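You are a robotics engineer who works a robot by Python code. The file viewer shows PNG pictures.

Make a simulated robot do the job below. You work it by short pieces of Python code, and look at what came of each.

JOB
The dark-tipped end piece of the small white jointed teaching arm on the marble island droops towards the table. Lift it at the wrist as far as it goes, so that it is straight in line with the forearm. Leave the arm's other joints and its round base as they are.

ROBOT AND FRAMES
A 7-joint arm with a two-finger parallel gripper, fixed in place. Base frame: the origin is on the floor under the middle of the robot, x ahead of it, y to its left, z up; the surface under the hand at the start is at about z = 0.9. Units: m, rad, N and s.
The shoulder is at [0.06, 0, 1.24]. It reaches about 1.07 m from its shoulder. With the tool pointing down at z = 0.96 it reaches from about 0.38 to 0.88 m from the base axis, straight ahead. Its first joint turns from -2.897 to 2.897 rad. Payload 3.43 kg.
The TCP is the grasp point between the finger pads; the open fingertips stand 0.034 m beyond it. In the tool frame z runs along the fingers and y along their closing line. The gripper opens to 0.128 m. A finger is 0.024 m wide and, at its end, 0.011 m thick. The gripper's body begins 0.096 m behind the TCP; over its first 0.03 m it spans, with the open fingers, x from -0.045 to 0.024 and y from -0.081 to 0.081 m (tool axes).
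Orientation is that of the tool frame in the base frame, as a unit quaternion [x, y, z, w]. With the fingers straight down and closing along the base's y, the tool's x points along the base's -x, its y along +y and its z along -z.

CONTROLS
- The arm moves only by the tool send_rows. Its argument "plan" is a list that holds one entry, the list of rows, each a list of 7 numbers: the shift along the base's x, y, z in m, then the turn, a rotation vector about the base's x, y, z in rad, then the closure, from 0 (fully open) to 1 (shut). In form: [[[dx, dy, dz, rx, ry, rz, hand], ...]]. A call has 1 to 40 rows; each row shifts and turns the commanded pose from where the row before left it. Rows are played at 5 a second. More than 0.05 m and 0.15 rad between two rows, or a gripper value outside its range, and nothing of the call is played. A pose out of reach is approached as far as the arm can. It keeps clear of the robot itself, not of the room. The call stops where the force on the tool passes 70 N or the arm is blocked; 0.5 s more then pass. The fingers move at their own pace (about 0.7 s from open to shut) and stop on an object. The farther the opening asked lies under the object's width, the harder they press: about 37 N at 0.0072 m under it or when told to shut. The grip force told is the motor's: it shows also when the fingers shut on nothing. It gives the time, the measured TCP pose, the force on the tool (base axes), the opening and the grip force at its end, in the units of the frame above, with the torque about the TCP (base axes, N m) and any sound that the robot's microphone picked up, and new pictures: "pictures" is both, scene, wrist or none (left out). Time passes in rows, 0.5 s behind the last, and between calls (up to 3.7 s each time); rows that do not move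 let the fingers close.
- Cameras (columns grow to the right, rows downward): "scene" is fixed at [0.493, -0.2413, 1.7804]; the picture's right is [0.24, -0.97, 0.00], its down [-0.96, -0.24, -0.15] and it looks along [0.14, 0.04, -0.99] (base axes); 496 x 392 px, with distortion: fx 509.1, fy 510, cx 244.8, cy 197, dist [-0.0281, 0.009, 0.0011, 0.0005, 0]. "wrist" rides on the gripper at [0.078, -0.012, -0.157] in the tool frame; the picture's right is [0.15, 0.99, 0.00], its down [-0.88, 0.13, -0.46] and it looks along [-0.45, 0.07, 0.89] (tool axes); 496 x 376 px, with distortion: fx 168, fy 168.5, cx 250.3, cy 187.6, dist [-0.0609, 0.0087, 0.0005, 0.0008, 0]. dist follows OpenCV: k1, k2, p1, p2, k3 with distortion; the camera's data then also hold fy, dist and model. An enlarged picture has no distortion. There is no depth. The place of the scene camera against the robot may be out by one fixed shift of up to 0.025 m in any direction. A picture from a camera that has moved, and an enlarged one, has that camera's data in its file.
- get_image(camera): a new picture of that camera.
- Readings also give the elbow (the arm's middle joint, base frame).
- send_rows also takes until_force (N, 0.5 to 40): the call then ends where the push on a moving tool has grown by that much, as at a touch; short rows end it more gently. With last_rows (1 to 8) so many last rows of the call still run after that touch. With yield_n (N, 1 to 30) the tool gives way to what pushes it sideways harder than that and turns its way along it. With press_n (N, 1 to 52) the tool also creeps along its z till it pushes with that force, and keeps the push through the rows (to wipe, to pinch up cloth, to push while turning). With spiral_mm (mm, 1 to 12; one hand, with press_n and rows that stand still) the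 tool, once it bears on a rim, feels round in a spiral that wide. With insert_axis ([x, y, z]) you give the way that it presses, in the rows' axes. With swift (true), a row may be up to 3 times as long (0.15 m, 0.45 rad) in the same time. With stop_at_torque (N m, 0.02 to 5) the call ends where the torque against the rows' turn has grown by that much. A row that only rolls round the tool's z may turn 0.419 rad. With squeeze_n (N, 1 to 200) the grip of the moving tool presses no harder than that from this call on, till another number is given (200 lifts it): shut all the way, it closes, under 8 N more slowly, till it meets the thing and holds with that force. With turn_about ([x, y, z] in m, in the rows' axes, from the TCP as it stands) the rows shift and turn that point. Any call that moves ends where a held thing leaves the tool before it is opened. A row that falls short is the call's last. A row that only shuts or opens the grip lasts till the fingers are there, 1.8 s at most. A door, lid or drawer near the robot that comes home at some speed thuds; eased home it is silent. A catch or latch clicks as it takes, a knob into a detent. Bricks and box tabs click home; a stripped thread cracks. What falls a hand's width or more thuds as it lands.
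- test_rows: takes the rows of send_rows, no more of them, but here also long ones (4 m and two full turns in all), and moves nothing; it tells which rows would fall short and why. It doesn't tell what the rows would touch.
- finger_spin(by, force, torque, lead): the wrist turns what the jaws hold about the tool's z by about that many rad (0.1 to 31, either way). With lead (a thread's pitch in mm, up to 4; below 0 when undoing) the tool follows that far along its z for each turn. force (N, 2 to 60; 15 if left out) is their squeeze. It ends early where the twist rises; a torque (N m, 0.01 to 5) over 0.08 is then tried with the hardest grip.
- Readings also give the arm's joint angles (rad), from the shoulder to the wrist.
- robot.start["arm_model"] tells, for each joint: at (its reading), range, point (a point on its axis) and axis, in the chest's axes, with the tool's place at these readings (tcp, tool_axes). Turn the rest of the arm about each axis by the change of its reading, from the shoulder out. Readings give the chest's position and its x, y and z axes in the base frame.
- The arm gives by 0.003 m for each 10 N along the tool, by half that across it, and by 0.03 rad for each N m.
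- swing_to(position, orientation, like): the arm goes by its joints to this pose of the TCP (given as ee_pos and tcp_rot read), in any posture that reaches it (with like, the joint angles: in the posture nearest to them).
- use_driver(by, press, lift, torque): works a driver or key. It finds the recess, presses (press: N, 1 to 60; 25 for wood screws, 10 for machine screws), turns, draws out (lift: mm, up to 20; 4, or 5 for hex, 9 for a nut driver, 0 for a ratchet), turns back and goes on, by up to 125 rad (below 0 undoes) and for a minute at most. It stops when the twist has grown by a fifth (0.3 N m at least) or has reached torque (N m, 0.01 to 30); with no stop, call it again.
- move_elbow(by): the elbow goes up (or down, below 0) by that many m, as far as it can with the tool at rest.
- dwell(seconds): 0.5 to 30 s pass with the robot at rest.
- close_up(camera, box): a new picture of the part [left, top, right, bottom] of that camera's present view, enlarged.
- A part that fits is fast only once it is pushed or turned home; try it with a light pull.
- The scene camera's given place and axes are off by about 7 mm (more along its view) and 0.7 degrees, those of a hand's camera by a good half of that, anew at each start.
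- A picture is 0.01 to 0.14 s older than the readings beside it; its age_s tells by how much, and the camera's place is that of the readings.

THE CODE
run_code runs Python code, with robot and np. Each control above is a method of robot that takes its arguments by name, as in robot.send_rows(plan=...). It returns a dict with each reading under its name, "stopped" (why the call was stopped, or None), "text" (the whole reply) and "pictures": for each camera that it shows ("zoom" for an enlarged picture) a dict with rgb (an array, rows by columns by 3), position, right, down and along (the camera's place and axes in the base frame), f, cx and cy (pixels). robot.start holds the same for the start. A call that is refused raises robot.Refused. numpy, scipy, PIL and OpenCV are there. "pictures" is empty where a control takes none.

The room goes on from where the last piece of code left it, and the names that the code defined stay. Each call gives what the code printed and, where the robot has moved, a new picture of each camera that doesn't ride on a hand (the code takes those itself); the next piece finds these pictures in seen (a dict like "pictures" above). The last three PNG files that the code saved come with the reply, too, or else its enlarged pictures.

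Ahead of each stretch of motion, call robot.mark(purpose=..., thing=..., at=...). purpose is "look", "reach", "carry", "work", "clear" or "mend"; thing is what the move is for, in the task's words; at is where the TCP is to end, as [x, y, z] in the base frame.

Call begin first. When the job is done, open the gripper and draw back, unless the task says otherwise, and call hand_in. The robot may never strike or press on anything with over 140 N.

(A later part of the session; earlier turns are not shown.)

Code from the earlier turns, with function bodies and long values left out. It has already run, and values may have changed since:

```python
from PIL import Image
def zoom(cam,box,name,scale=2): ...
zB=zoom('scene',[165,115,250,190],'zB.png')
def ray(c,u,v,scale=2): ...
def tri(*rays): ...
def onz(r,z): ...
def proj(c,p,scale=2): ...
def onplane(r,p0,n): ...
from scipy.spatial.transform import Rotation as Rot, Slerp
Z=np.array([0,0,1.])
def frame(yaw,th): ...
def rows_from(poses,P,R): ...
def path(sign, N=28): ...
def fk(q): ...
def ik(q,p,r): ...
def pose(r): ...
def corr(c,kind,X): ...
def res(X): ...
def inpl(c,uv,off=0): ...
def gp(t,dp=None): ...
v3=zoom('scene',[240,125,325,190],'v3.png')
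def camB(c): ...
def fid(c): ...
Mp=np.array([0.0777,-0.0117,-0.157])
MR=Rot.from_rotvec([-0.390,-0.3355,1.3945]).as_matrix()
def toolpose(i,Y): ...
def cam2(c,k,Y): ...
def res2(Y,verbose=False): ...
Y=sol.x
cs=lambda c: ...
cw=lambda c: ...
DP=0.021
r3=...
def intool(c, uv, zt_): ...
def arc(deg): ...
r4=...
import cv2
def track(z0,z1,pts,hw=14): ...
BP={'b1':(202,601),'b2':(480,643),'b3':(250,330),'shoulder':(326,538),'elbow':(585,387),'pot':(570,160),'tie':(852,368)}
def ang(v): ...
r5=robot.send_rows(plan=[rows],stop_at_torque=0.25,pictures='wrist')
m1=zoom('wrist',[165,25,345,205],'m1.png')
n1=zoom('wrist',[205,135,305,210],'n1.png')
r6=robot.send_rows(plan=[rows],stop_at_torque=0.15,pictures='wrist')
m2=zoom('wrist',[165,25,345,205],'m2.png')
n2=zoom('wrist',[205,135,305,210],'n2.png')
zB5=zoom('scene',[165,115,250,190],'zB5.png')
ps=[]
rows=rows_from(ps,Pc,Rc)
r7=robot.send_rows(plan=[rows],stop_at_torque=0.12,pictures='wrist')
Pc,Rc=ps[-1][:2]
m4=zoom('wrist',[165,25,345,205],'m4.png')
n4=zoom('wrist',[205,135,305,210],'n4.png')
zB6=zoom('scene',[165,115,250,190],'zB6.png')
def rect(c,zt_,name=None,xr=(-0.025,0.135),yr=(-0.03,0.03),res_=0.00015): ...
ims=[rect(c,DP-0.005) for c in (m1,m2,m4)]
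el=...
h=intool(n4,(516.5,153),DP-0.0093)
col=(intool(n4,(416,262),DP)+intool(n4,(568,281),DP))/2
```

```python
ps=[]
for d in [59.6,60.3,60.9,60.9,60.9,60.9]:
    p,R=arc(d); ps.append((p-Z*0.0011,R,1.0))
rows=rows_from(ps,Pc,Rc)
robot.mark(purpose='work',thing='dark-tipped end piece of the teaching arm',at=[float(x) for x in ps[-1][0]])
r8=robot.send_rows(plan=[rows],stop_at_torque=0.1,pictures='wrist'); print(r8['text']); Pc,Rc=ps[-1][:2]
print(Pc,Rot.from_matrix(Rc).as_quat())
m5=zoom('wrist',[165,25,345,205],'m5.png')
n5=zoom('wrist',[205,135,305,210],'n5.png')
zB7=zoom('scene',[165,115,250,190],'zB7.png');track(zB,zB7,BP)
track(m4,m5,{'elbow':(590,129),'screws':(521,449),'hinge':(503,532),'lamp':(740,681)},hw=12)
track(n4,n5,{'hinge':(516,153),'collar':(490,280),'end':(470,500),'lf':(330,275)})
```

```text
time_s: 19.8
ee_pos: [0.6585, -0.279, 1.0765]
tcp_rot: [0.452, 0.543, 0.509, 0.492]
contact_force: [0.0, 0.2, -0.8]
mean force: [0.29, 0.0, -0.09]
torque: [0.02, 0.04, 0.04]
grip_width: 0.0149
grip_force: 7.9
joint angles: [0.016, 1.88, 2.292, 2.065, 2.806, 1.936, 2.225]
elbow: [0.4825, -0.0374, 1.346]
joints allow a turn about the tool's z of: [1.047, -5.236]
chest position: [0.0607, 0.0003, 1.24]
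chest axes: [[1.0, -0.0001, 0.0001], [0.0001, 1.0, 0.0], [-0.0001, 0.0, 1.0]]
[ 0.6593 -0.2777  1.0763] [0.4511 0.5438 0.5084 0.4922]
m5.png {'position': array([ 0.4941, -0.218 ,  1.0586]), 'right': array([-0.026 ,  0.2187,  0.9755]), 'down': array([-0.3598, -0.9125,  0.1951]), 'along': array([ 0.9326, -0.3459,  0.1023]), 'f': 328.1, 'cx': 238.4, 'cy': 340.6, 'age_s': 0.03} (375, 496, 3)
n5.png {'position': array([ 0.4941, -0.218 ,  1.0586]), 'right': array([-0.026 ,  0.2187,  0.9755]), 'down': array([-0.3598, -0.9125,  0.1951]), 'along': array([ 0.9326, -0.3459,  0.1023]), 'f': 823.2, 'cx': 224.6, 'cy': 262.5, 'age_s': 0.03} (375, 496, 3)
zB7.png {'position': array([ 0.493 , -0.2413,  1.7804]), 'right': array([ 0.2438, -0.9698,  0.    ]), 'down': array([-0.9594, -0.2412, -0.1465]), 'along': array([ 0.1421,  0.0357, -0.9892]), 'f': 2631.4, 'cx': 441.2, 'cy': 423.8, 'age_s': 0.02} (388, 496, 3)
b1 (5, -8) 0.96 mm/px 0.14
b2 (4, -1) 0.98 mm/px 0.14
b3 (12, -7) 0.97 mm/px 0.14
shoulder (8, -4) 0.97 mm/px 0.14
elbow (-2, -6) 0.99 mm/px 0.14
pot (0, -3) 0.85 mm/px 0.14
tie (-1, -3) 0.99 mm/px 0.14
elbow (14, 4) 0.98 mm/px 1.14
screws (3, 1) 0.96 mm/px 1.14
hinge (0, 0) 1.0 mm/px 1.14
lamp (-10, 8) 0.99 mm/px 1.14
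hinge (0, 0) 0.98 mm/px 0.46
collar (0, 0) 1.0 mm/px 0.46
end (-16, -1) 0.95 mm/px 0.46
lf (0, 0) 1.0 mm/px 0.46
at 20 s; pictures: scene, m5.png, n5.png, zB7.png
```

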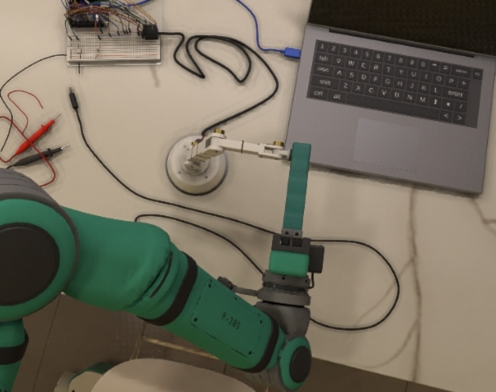

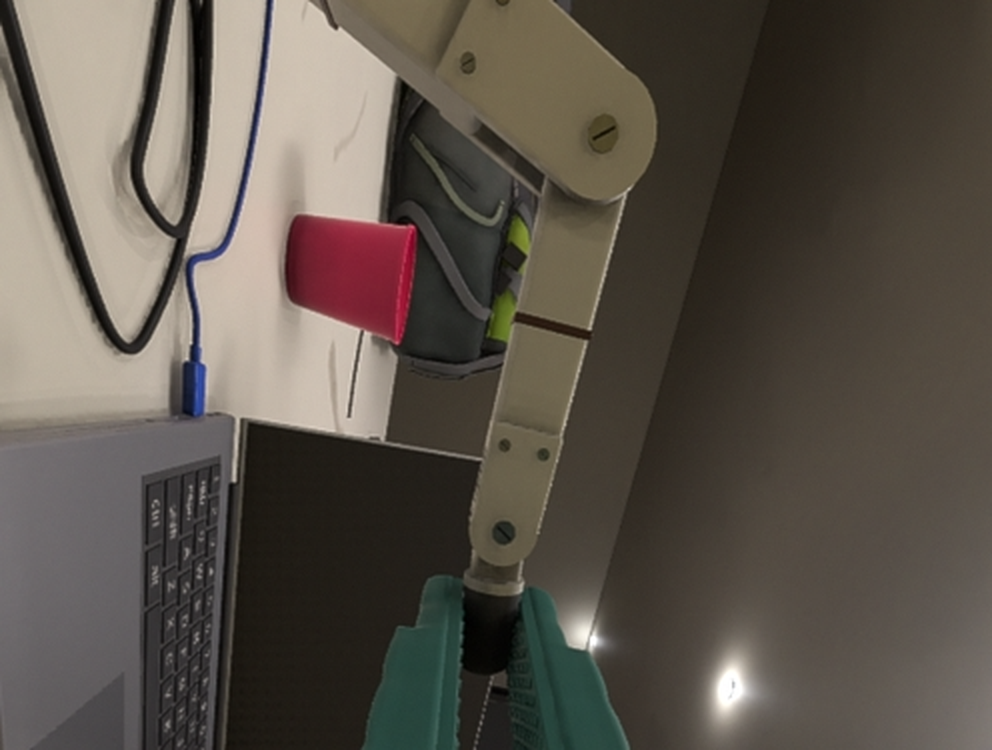

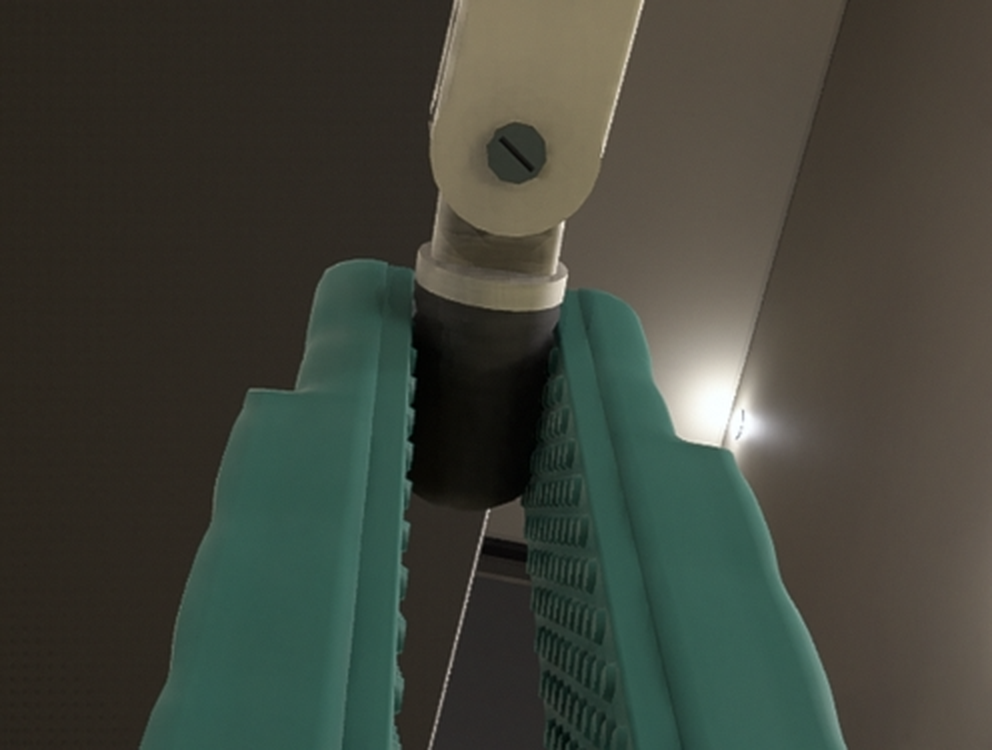

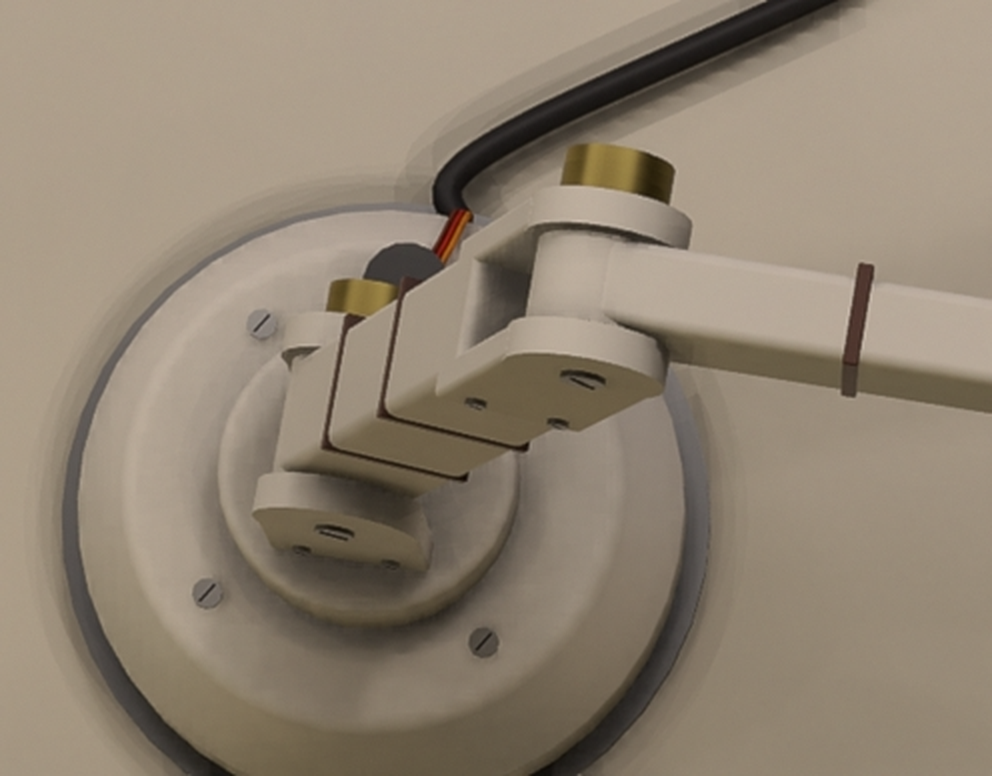

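```python
robot.mark(purpose='clear',thing='dark-tipped end piece of the teaching arm',at=[float(x) for x in Pc])
r9=robot.send_rows(plan=[[[0,0,0,0,0,0,0.76],[0,0,0,0,0,0,0.76]]],pictures='wrist'); print(r9['text'])
m6=zoom('wrist',[165,25,345,205],'m6.png')
n6=zoom('wrist',[205,135,305,210],'n6.png')
zB8=zoom('scene',[165,115,250,190],'zB8.png');track(zB,zB8,BP)
track(m5,m6,{'elbow':(604,133),'screws':(524,450),'hinge':(503,532)},hw=12)
Image.fromarray(np.vstack([rect(c,DP-0.005) for c in (m5,m6)])).save('rect.png')
```

```text
time_s: 20.6
ee_pos: [0.6584, -0.2791, 1.0763]
tcp_rot: [0.452, 0.543, 0.509, 0.492]
contact_force: [0.1, -0.4, 0.0]
mean force: [-0.1, 0.22, 0.08]
torque: [0.0, -0.04, -0.03]
grip_width: 0.0312
grip_force: 0.1
joint angles: [0.016, 1.88, 2.292, 2.065, 2.806, 1.937, 2.225]
elbow: [0.4825, -0.0374, 1.346]
joints allow a turn about the tool's z of: [1.047, -5.236]
chest position: [0.0607, 0.0003, 1.24]
chest axes: [[1.0, -0.0001, 0.0001], [0.0001, 1.0, 0.0], [-0.0001, 0.0, 1.0]]
m6.png {'position': array([ 0.494 , -0.218 ,  1.0584]), 'right': array([-0.026 ,  0.2187,  0.9755]), 'down': array([-0.3599, -0.9125,  0.195 ]), 'along': array([ 0.9326, -0.3459,  0.1023]), 'f': 328.1, 'cx': 238.4, 'cy': 340.6, 'age_s': 0.028} (375, 496, 3)
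n6.png {'position': array([ 0.494 , -0.218 ,  1.0584]), 'right': array([-0.026 ,  0.2187,  0.9755]), 'down': array([-0.3599, -0.9125,  0.195 ]), 'along': array([ 0.9326, -0.3459,  0.1023]), 'f': 823.2, 'cx': 224.6, 'cy': 262.5, 'age_s': 0.028} (375, 496, 3)
zB8.png {'position': array([ 0.493 , -0.2413,  1.7804]), 'right': array([ 0.2438, -0.9698,  0.    ]), 'down': array([-0.9594, -0.2412, -0.1465]), 'along': array([ 0.1421,  0.0357, -0.9892]), 'f': 2631.4, 'cx': 441.2, 'cy': 423.8, 'age_s': 0.017} (388, 496, 3)
b1 (5, -8) 0.96 mm/px 0.14
b2 (4, -1) 0.98 mm/px 0.14
b3 (12, -7) 0.97 mm/px 0.14
shoulder (8, -4) 0.97 mm/px 0.14
elbow (-2, -6) 0.99 mm/px 0.14
pot (0, -3) 0.85 mm/px 0.14
tie (-1, -3) 0.99 mm/px 0.14
elbow (1, 0) 0.99 mm/px 1.14
screws (1, 0) 0.98 mm/px 1.14
hinge (1, 0) 0.98 mm/px 1.14
at 21 s; pictures: scene, n6.png, zB8.png, rect.png
```

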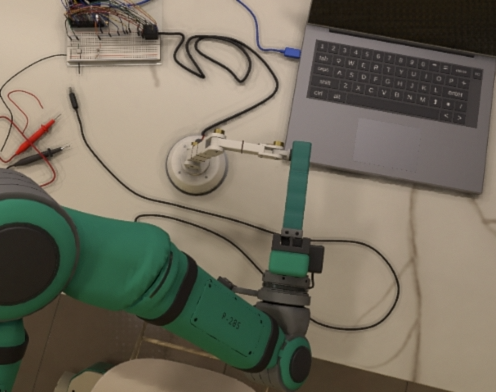

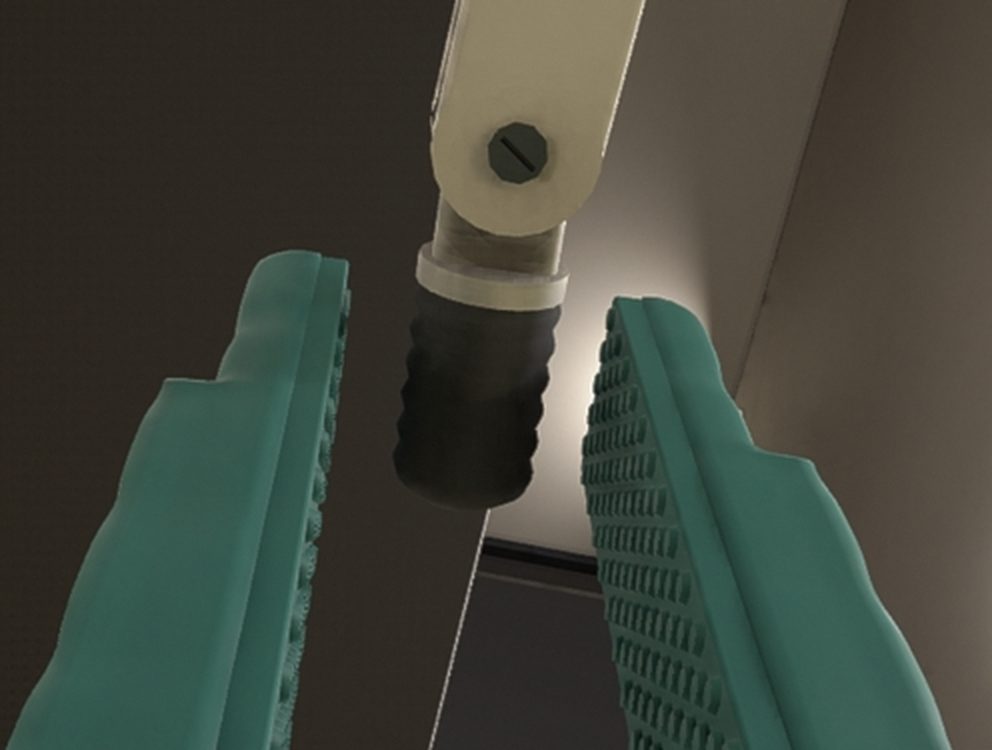

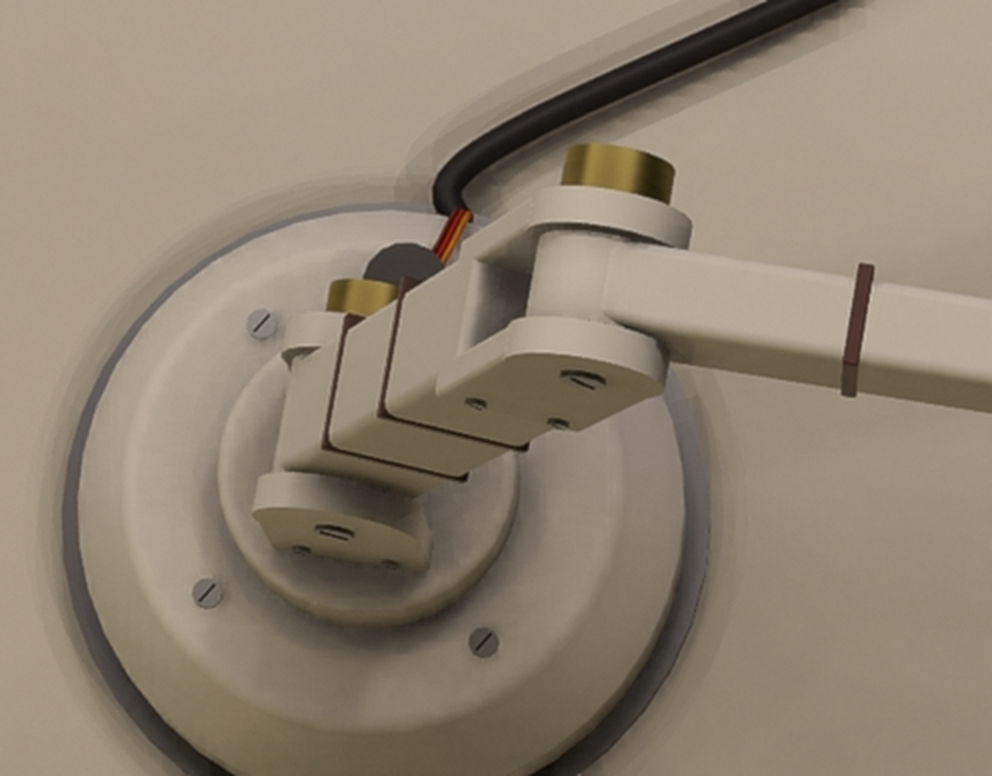

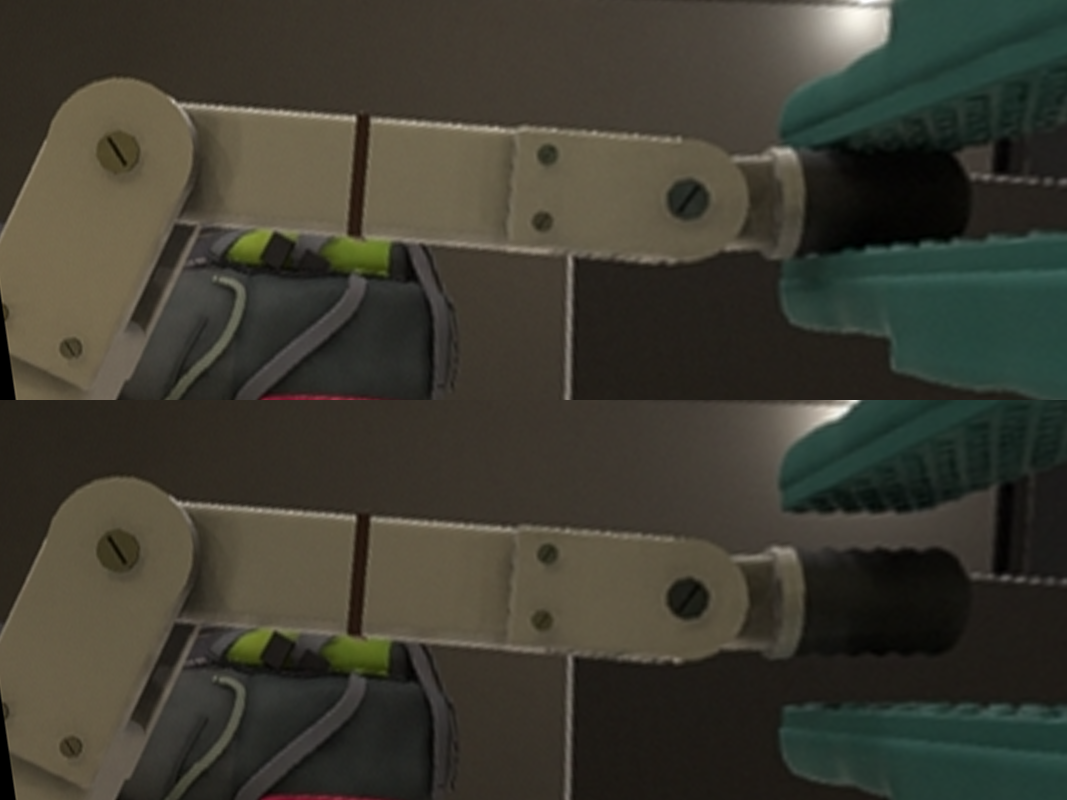

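```python
ps=[]
for d,o_ in [(62.9,0.004),(64.9,0.0058),(65.9,0.0061),(66.9,0.0062),(66.9,0.0062),(66.9,0.0062)]:
    p,R=arc(d); ps.append((p-Z*0.0011+R[:,1]*o_,R,0.76))
rows=rows_from(ps,Pc,Rc);print(robot.test_rows(plan=[rows])['text'])
robot.mark(purpose='work',thing='dark-tipped end piece of the teaching arm',at=[float(x) for x in ps[-1][0]])
r10=robot.send_rows(plan=[rows],until_force=2.5,pictures='wrist'); print(r10['text']); Pc,Rc=ps[-1][:2]
print(Pc,Rot.from_matrix(Rc).as_quat())
m7=zoom('wrist',[165,25,345,205],'m7.png')
n7=zoom('wrist',[205,135,305,210],'n7.png')
zB9=zoom('scene',[165,115,250,190],'zB9.png');track(zB,zB9,BP)
m8=zoom('scene',[240,125,325,190],'m8.png');track(v3,m8,{'pot':(400,205),'small':(250,378)})
Image.fromarray(np.vstack([rect(c,DP-0.005) for c in (m6,m7)])).save('rect.png')
Image.open('m7.png').save('m7b.png');Image.open('n7.png').save('n7b.png')
```

```text
every row is in reach
time_s: 22.3
ee_pos: [0.6585, -0.2762, 1.0869]
tcp_rot: [0.423, 0.567, 0.482, 0.518]
contact_force: [0.2, -0.4, -0.4]
mean force: [-0.19, -0.12, -0.01]
torque: [0.01, 0.01, 0.01]
grip_width: 0.0312
grip_force: 0.0
joint angles: [-0.01, 1.878, 2.257, 2.075, 2.819, 1.941, 2.155]
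elbow: [0.4832, -0.0266, 1.348]
joints allow a turn about the tool's z of: [1.047, -5.236]
chest position: [0.0609, 0.0003, 1.24]
chest axes: [[1.0, 0.0003, 0.0001], [-0.0003, 1.0, 0.0001], [-0.0001, -0.0001, 1.0]]
[ 0.6591 -0.2761  1.0858] [0.4219 0.5667 0.482  0.5181]
m7.png {'position': array([ 0.4952, -0.219 ,  1.0617]), 'right': array([-0.0376,  0.3188,  0.9471]), 'down': array([-0.3582, -0.8891,  0.2851]), 'along': array([ 0.9329, -0.3285,  0.1477]), 'f': 328.1, 'cx': 238.4, 'cy': 340.6, 'age_s': 0.017} (375, 496, 3)
n7.png {'position': array([ 0.4952, -0.219 ,  1.0617]), 'right': array([-0.0376,  0.3188,  0.9471]), 'down': array([-0.3582, -0.8891,  0.2851]), 'along': array([ 0.9329, -0.3285,  0.1477]), 'f': 823.2, 'cx': 224.6, 'cy': 262.5, 'age_s': 0.017} (375, 496, 3)
zB9.png {'position': array([ 0.493 , -0.2413,  1.7804]), 'right': array([ 0.2438, -0.9698,  0.    ]), 'down': array([-0.9594, -0.2412, -0.1465]), 'along': array([ 0.1421,  0.0357, -0.9892]), 'f': 2631.4, 'cx': 441.2, 'cy': 423.8, 'age_s': 0.039} (388, 496, 3)
b1 (5, -8) 0.98 mm/px 0.14
b2 (4, -1) 0.98 mm/px 0.14
b3 (12, -7) 0.97 mm/px 0.14
shoulder (8, -4) 0.98 mm/px 0.14
elbow (-1, -6) 0.99 mm/px 0.14
pot (-1, -4) 0.83 mm/px 0.14
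tie (-1, -4) 0.99 mm/px 0.14
m8.png {'position': array([ 0.493 , -0.2413,  1.7804]), 'right': array([ 0.2438, -0.9698,  0.    ]), 'down': array([-0.9594, -0.2412, -0.1465]), 'along': array([ 0.1421,  0.0357, -0.9892]), 'f': 2966.1, 'cx': 28.1, 'cy': 424.0, 'age_s': 0.039} (388, 496, 3)
pot (-2, -3) 1.0 mm/px 0.13
small (-2, -4) 0.99 mm/px 0.13
at 22 s; pictures: scene, rect.png, m7b.png, n7b.png
```

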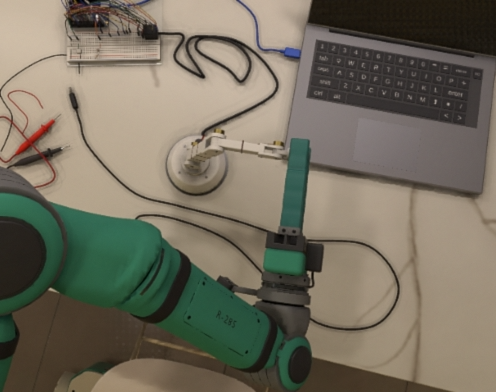

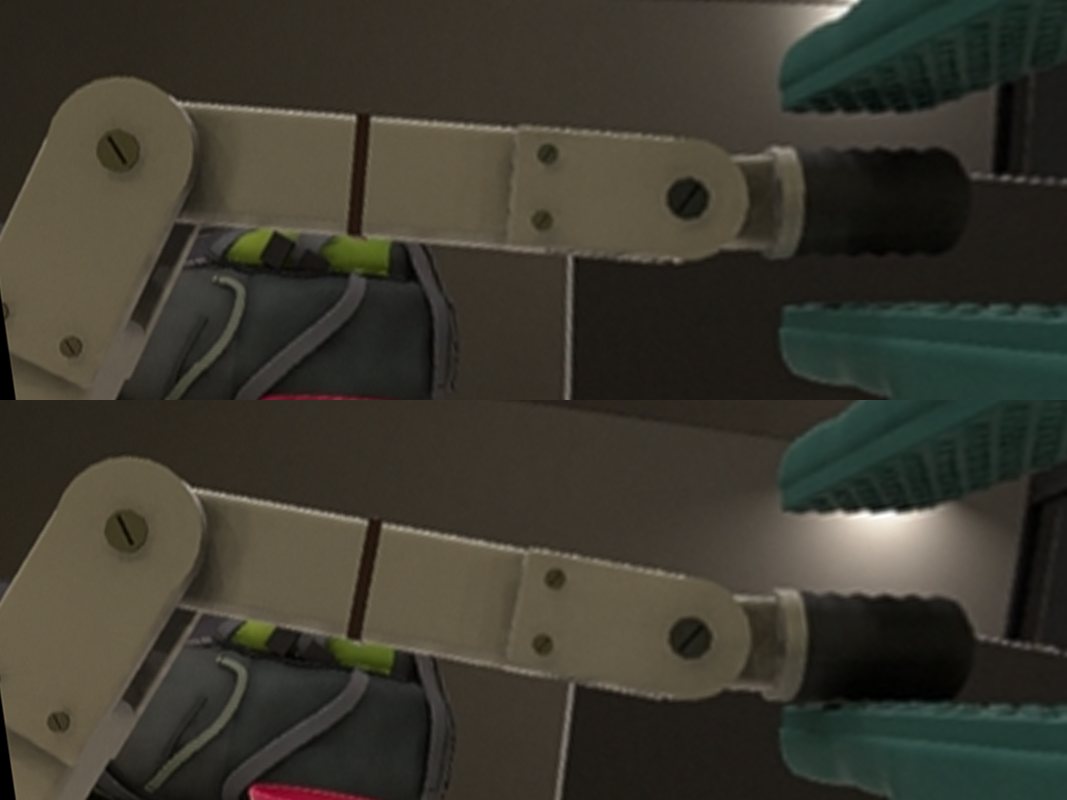

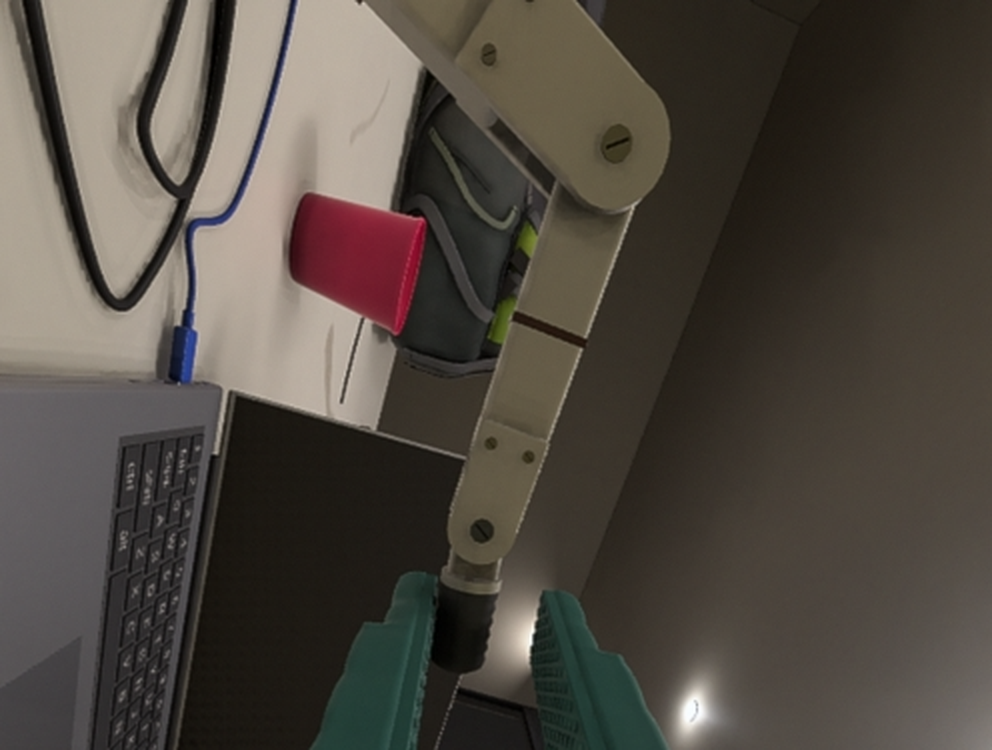

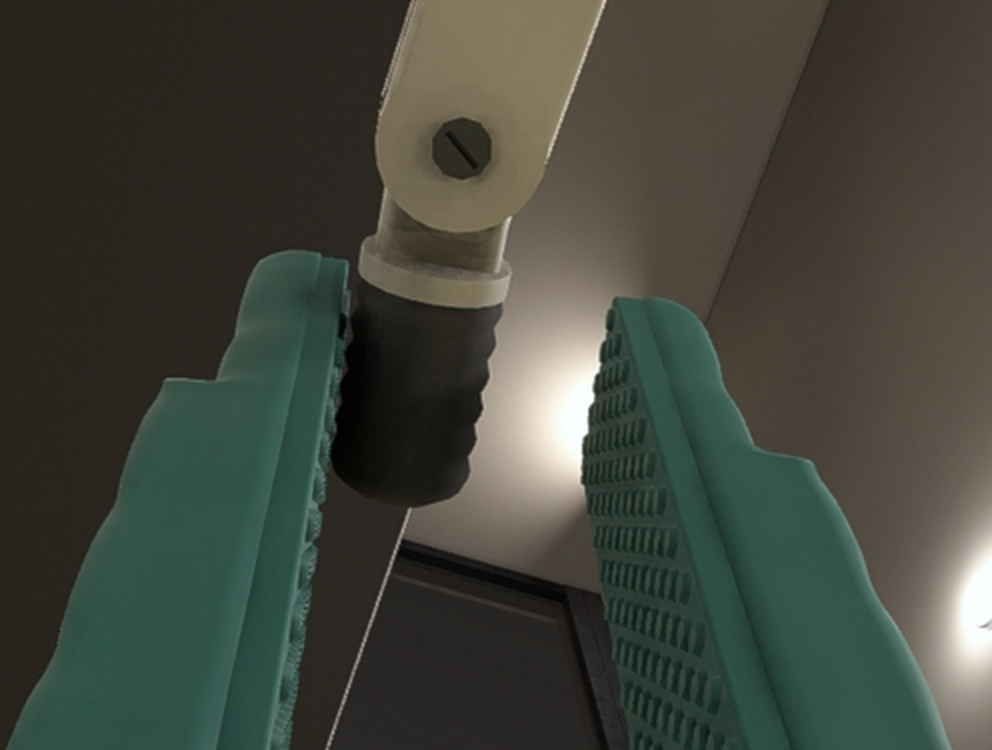

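```python
def wrist_angle(m,n,el_uv,hn_uv,l_uv,r_uv):
    h=intool(n,hn_uv,DP-0.0093);el=intool(m,el_uv,DP-0.011);t=(intool(n,l_uv,DP)+intool(n,r_uv,DP))/2
    print('hinge',h,'forearm',round(ang(el-h),2),'piece',round(ang(h-t),2),'past straight',round(ang(h-t)-ang(el-h),2))
wrist_angle(m6,n6,(605,133),(517.5,153),(394,462),(533,480))
wrist_angle(m7,n7,(616,143),(461.5,148),(332,455),(470,474))
ps=[]
for d in [68.2,69.6,70.9,70.9,70.9,70.9]:
    p,R=arc(d); ps.append((p-Z*0.0011+R[:,1]*0.0062,R,0.76))
rows=rows_from(ps,Pc,Rc);print(robot.test_rows(plan=[rows])['text'])
robot.mark(purpose='work',thing='dark-tipped end piece of the teaching arm',at=[float(x) for x in ps[-1][0]])
r11=robot.send_rows(plan=[rows],until_force=2.5,pictures='wrist'); print(r11['text']); Pc,Rc=ps[-1][:2]
print(Pc,Rot.from_matrix(Rc).as_quat())
zB10=zoom('scene',[165,115,250,190],'zB10.png');track(zB,zB10,BP)
m10=zoom('scene',[240,125,325,190],'m10.png');track(v3,m10,{'pot':(400,205),'small':(250,378)})
m9=zoom('wrist',[165,25,345,205],'m9.png')
n9=zoom('wrist',[205,135,305,210],'n9.png')
Image.fromarray(np.vstack([rect(c,DP-0.005) for c in (m7,m9)])).save('rect.png')
```

```text
hinge [0.0328 0.0001 0.0117] forearm -4.71 piece 0.71 past straight 5.42
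hinge [ 0.0325 -0.0057  0.0117] forearm -10.49 piece -1.67 past straight 8.82
every row is in reach
time_s: 24.2
ee_pos: [0.657, -0.2761, 1.0889]
tcp_rot: [0.403, 0.581, 0.464, 0.534]
contact_force: [0.5, 0.4, -0.5]
mean force: [-0.1, -0.17, -0.07]
torque: [0.02, -0.02, 0.02]
grip_width: 0.0312
grip_force: 0.0
joint angles: [-0.023, 1.869, 2.238, 2.082, 2.831, 1.946, 2.105]
elbow: [0.4878, -0.0191, 1.3469]
joints allow a turn about the tool's z of: [1.047, -5.061]
chest position: [0.0608, 0.0003, 1.24]
chest axes: [[1.0, -0.0002, 0.0001], [0.0002, 1.0, 0.0001], [-0.0001, -0.0001, 1.0]]
[ 0.659  -0.2752  1.0879] [0.4019 0.5811 0.4637 0.5346]
zB10.png {'position': array([ 0.493 , -0.2413,  1.7804]), 'right': array([ 0.2438, -0.9698,  0.    ]), 'down': array([-0.9594, -0.2412, -0.1465]), 'along': array([ 0.1421,  0.0357, -0.9892]), 'f': 2631.4, 'cx': 441.2, 'cy': 423.8, 'age_s': 0.017} (388, 496, 3)
b1 (5, -8) 0.98 mm/px 0.14
b2 (4, -1) 0.98 mm/px 0.14
b3 (12, -7) 0.97 mm/px 0.14
shoulder (9, -4) 0.98 mm/px 0.14
elbow (-3, -8) 0.99 mm/px 0.14
pot (-3, -5) 0.79 mm/px 0.14
tie (-2, -8) 0.99 mm/px 0.14
m10.png {'position': array([ 0.493 , -0.2413,  1.7804]), 'right': array([ 0.2438, -0.9698,  0.    ]), 'down': array([-0.9594, -0.2412, -0.1465]), 'along': array([ 0.1421,  0.0357, -0.9892]), 'f': 2966.1, 'cx': 28.1, 'cy': 424.0, 'age_s': 0.017} (388, 496, 3)
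pot (-3, -8) 1.0 mm/px 0.13
small (-3, -8) 0.99 mm/px 0.13
m9.png {'position': array([ 0.4942, -0.2206,  1.0583]), 'right': array([-0.0449,  0.3838,  0.9223]), 'down': array([-0.3632, -0.8664,  0.3428]), 'along': array([ 0.9306, -0.3196,  0.1783]), 'f': 328.1, 'cx': 238.4, 'cy': 340.6, 'age_s': 0.028} (375, 496, 3)
n9.png {'position': array([ 0.4942, -0.2206,  1.0583]), 'right': array([-0.0449,  0.3838,  0.9223]), 'down': array([-0.3632, -0.8664,  0.3428]), 'along': array([ 0.9306, -0.3196,  0.1783]), 'f': 823.2, 'cx': 224.6, 'cy': 262.5, 'age_s': 0.028} (375, 496, 3)
at 24 s; pictures: scene, m9.png, n9.png, rect.png
```

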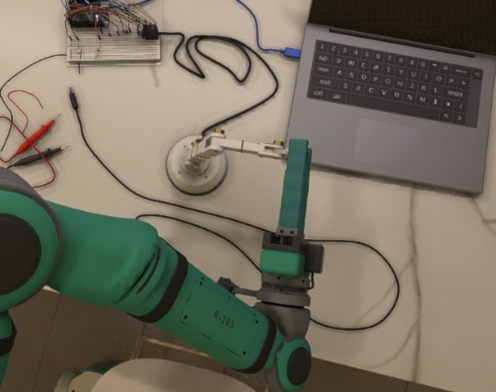

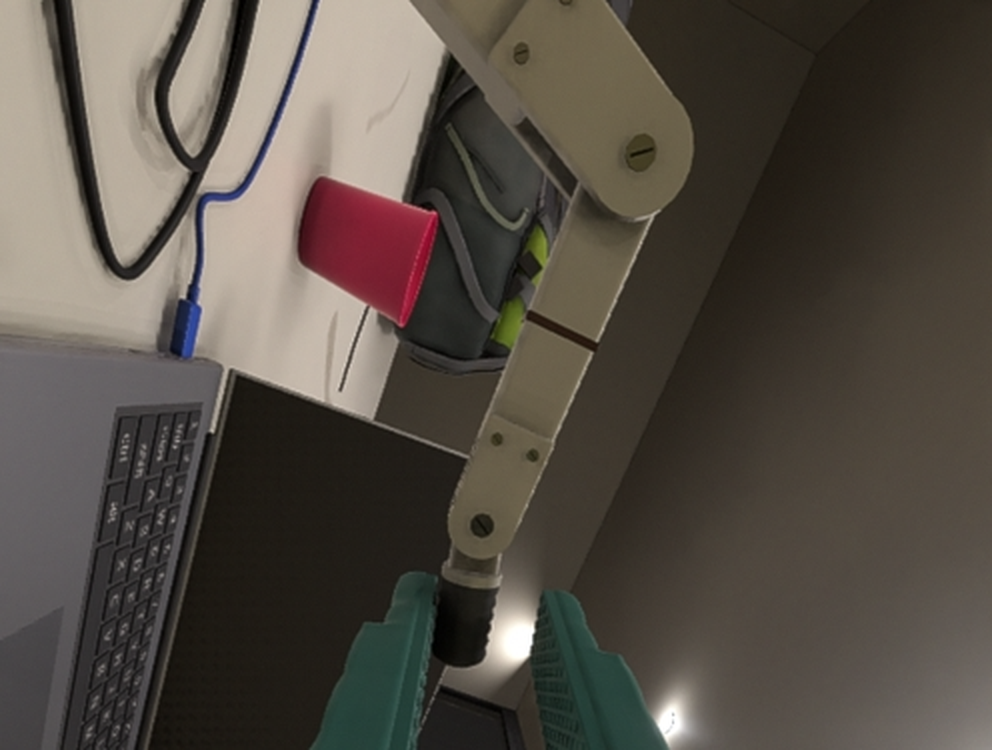

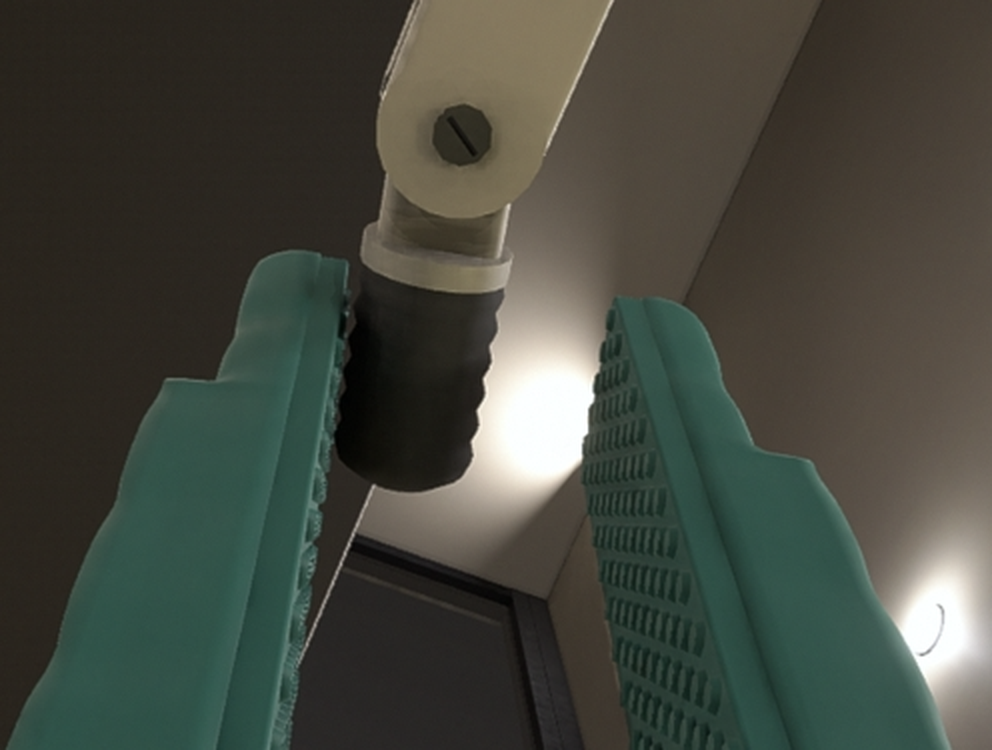

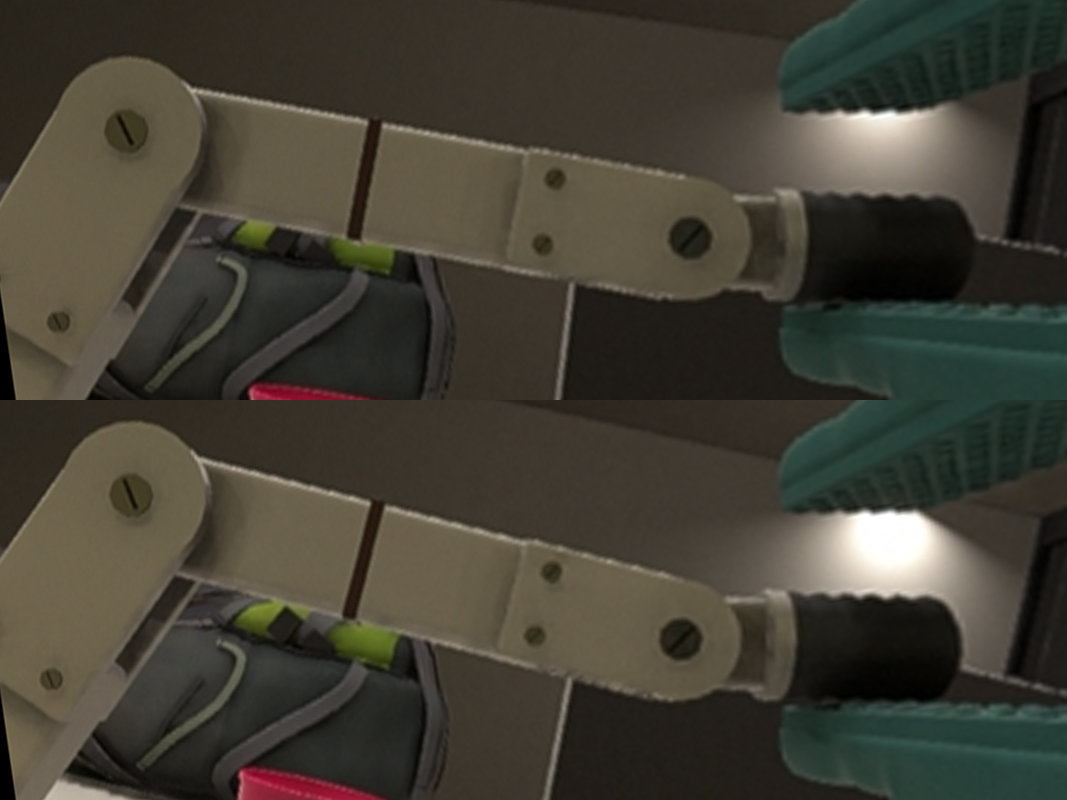

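```python
wrist_angle(m9,n9,(640,152),(462,134),(336,440),(473,460))
ps=[]
for d,o_ in [(70.3,0.0025),(69.9,0.0005),(69.9,0.0005)]:
    p,R=arc(d); ps.append((p-Z*0.0011+R[:,1]*o_,R,0.76))
rows=rows_from(ps,Pc,Rc)
robot.mark(purpose='reach',thing='dark-tipped end piece of the teaching arm',at=[float(x) for x in ps[-1][0]])
r12=robot.send_rows(plan=[rows],pictures='wrist'); print(r12['text']); Pc,Rc=ps[-1][:2]
print(Pc,Rot.from_matrix(Rc).as_quat())
m12=zoom('scene',[240,125,325,190],'m12.png');track(v3,m12,{'pot':(400,205),'small':(250,378)})
m11=zoom('wrist',[165,25,345,205],'m11.png')
n11=zoom('wrist',[205,135,305,210],'n11.png')
Image.fromarray(np.vstack([rect(c,DP-0.005) for c in (m9,m11)])).save('rect.png')
```

```text
hinge [ 0.0339 -0.0059  0.0117] forearm -14.39 piece -1.23 past straight 13.16
time_s: 25.7
ee_pos: [0.6598, -0.2758, 1.0822]
tcp_rot: [0.408, 0.579, 0.468, 0.529]
contact_force: [-0.1, 0.7, 0.1]
torque: [0.02, -0.03, -0.04]
grip_width: 0.0312
grip_force: 0.0
joint angles: [-0.016, 1.864, 2.25, 2.072, 2.833, 1.941, 2.11]
elbow: [0.4824, -0.0233, 1.3428]
joints allow a turn about the tool's z of: [1.222, -5.061]
chest position: [0.0603, 0.0005, 1.24]
chest axes: [[1.0, 0.0018, 0.0], [-0.0018, 1.0, 0.0], [0.0, 0.0, 1.0]]
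[ 0.6592 -0.2768  1.0818] [0.4069 0.5776 0.4683 0.5306]
m12.png {'position': array([ 0.493 , -0.2413,  1.7804]), 'right': array([ 0.2438, -0.9698,  0.    ]), 'down': array([-0.9594, -0.2412, -0.1465]), 'along': array([ 0.1421,  0.0357, -0.9892]), 'f': 2966.1, 'cx': 28.1, 'cy': 424.0, 'age_s': 0.019} (388, 496, 3)
pot (-3, -8) 1.0 mm/px 0.13
small (-3, -8) 0.99 mm/px 0.13
m11.png {'position': array([ 0.4968, -0.22  ,  1.0545]), 'right': array([-0.04  ,  0.3702,  0.9281]), 'down': array([-0.3615, -0.8712,  0.332 ]), 'along': array([ 0.9315, -0.3223,  0.1687]), 'f': 328.1, 'cx': 238.4, 'cy': 340.6, 'age_s': 0.03} (375, 496, 3)
n11.png {'position': array([ 0.4968, -0.22  ,  1.0545]), 'right': array([-0.04  ,  0.3702,  0.9281]), 'down': array([-0.3615, -0.8712,  0.332 ]), 'along': array([ 0.9315, -0.3223,  0.1687]), 'f': 823.2, 'cx': 224.6, 'cy': 262.5, 'age_s': 0.03} (375, 496, 3)
at 26 s; pictures: scene, m11.png, n11.png, rect.png
```

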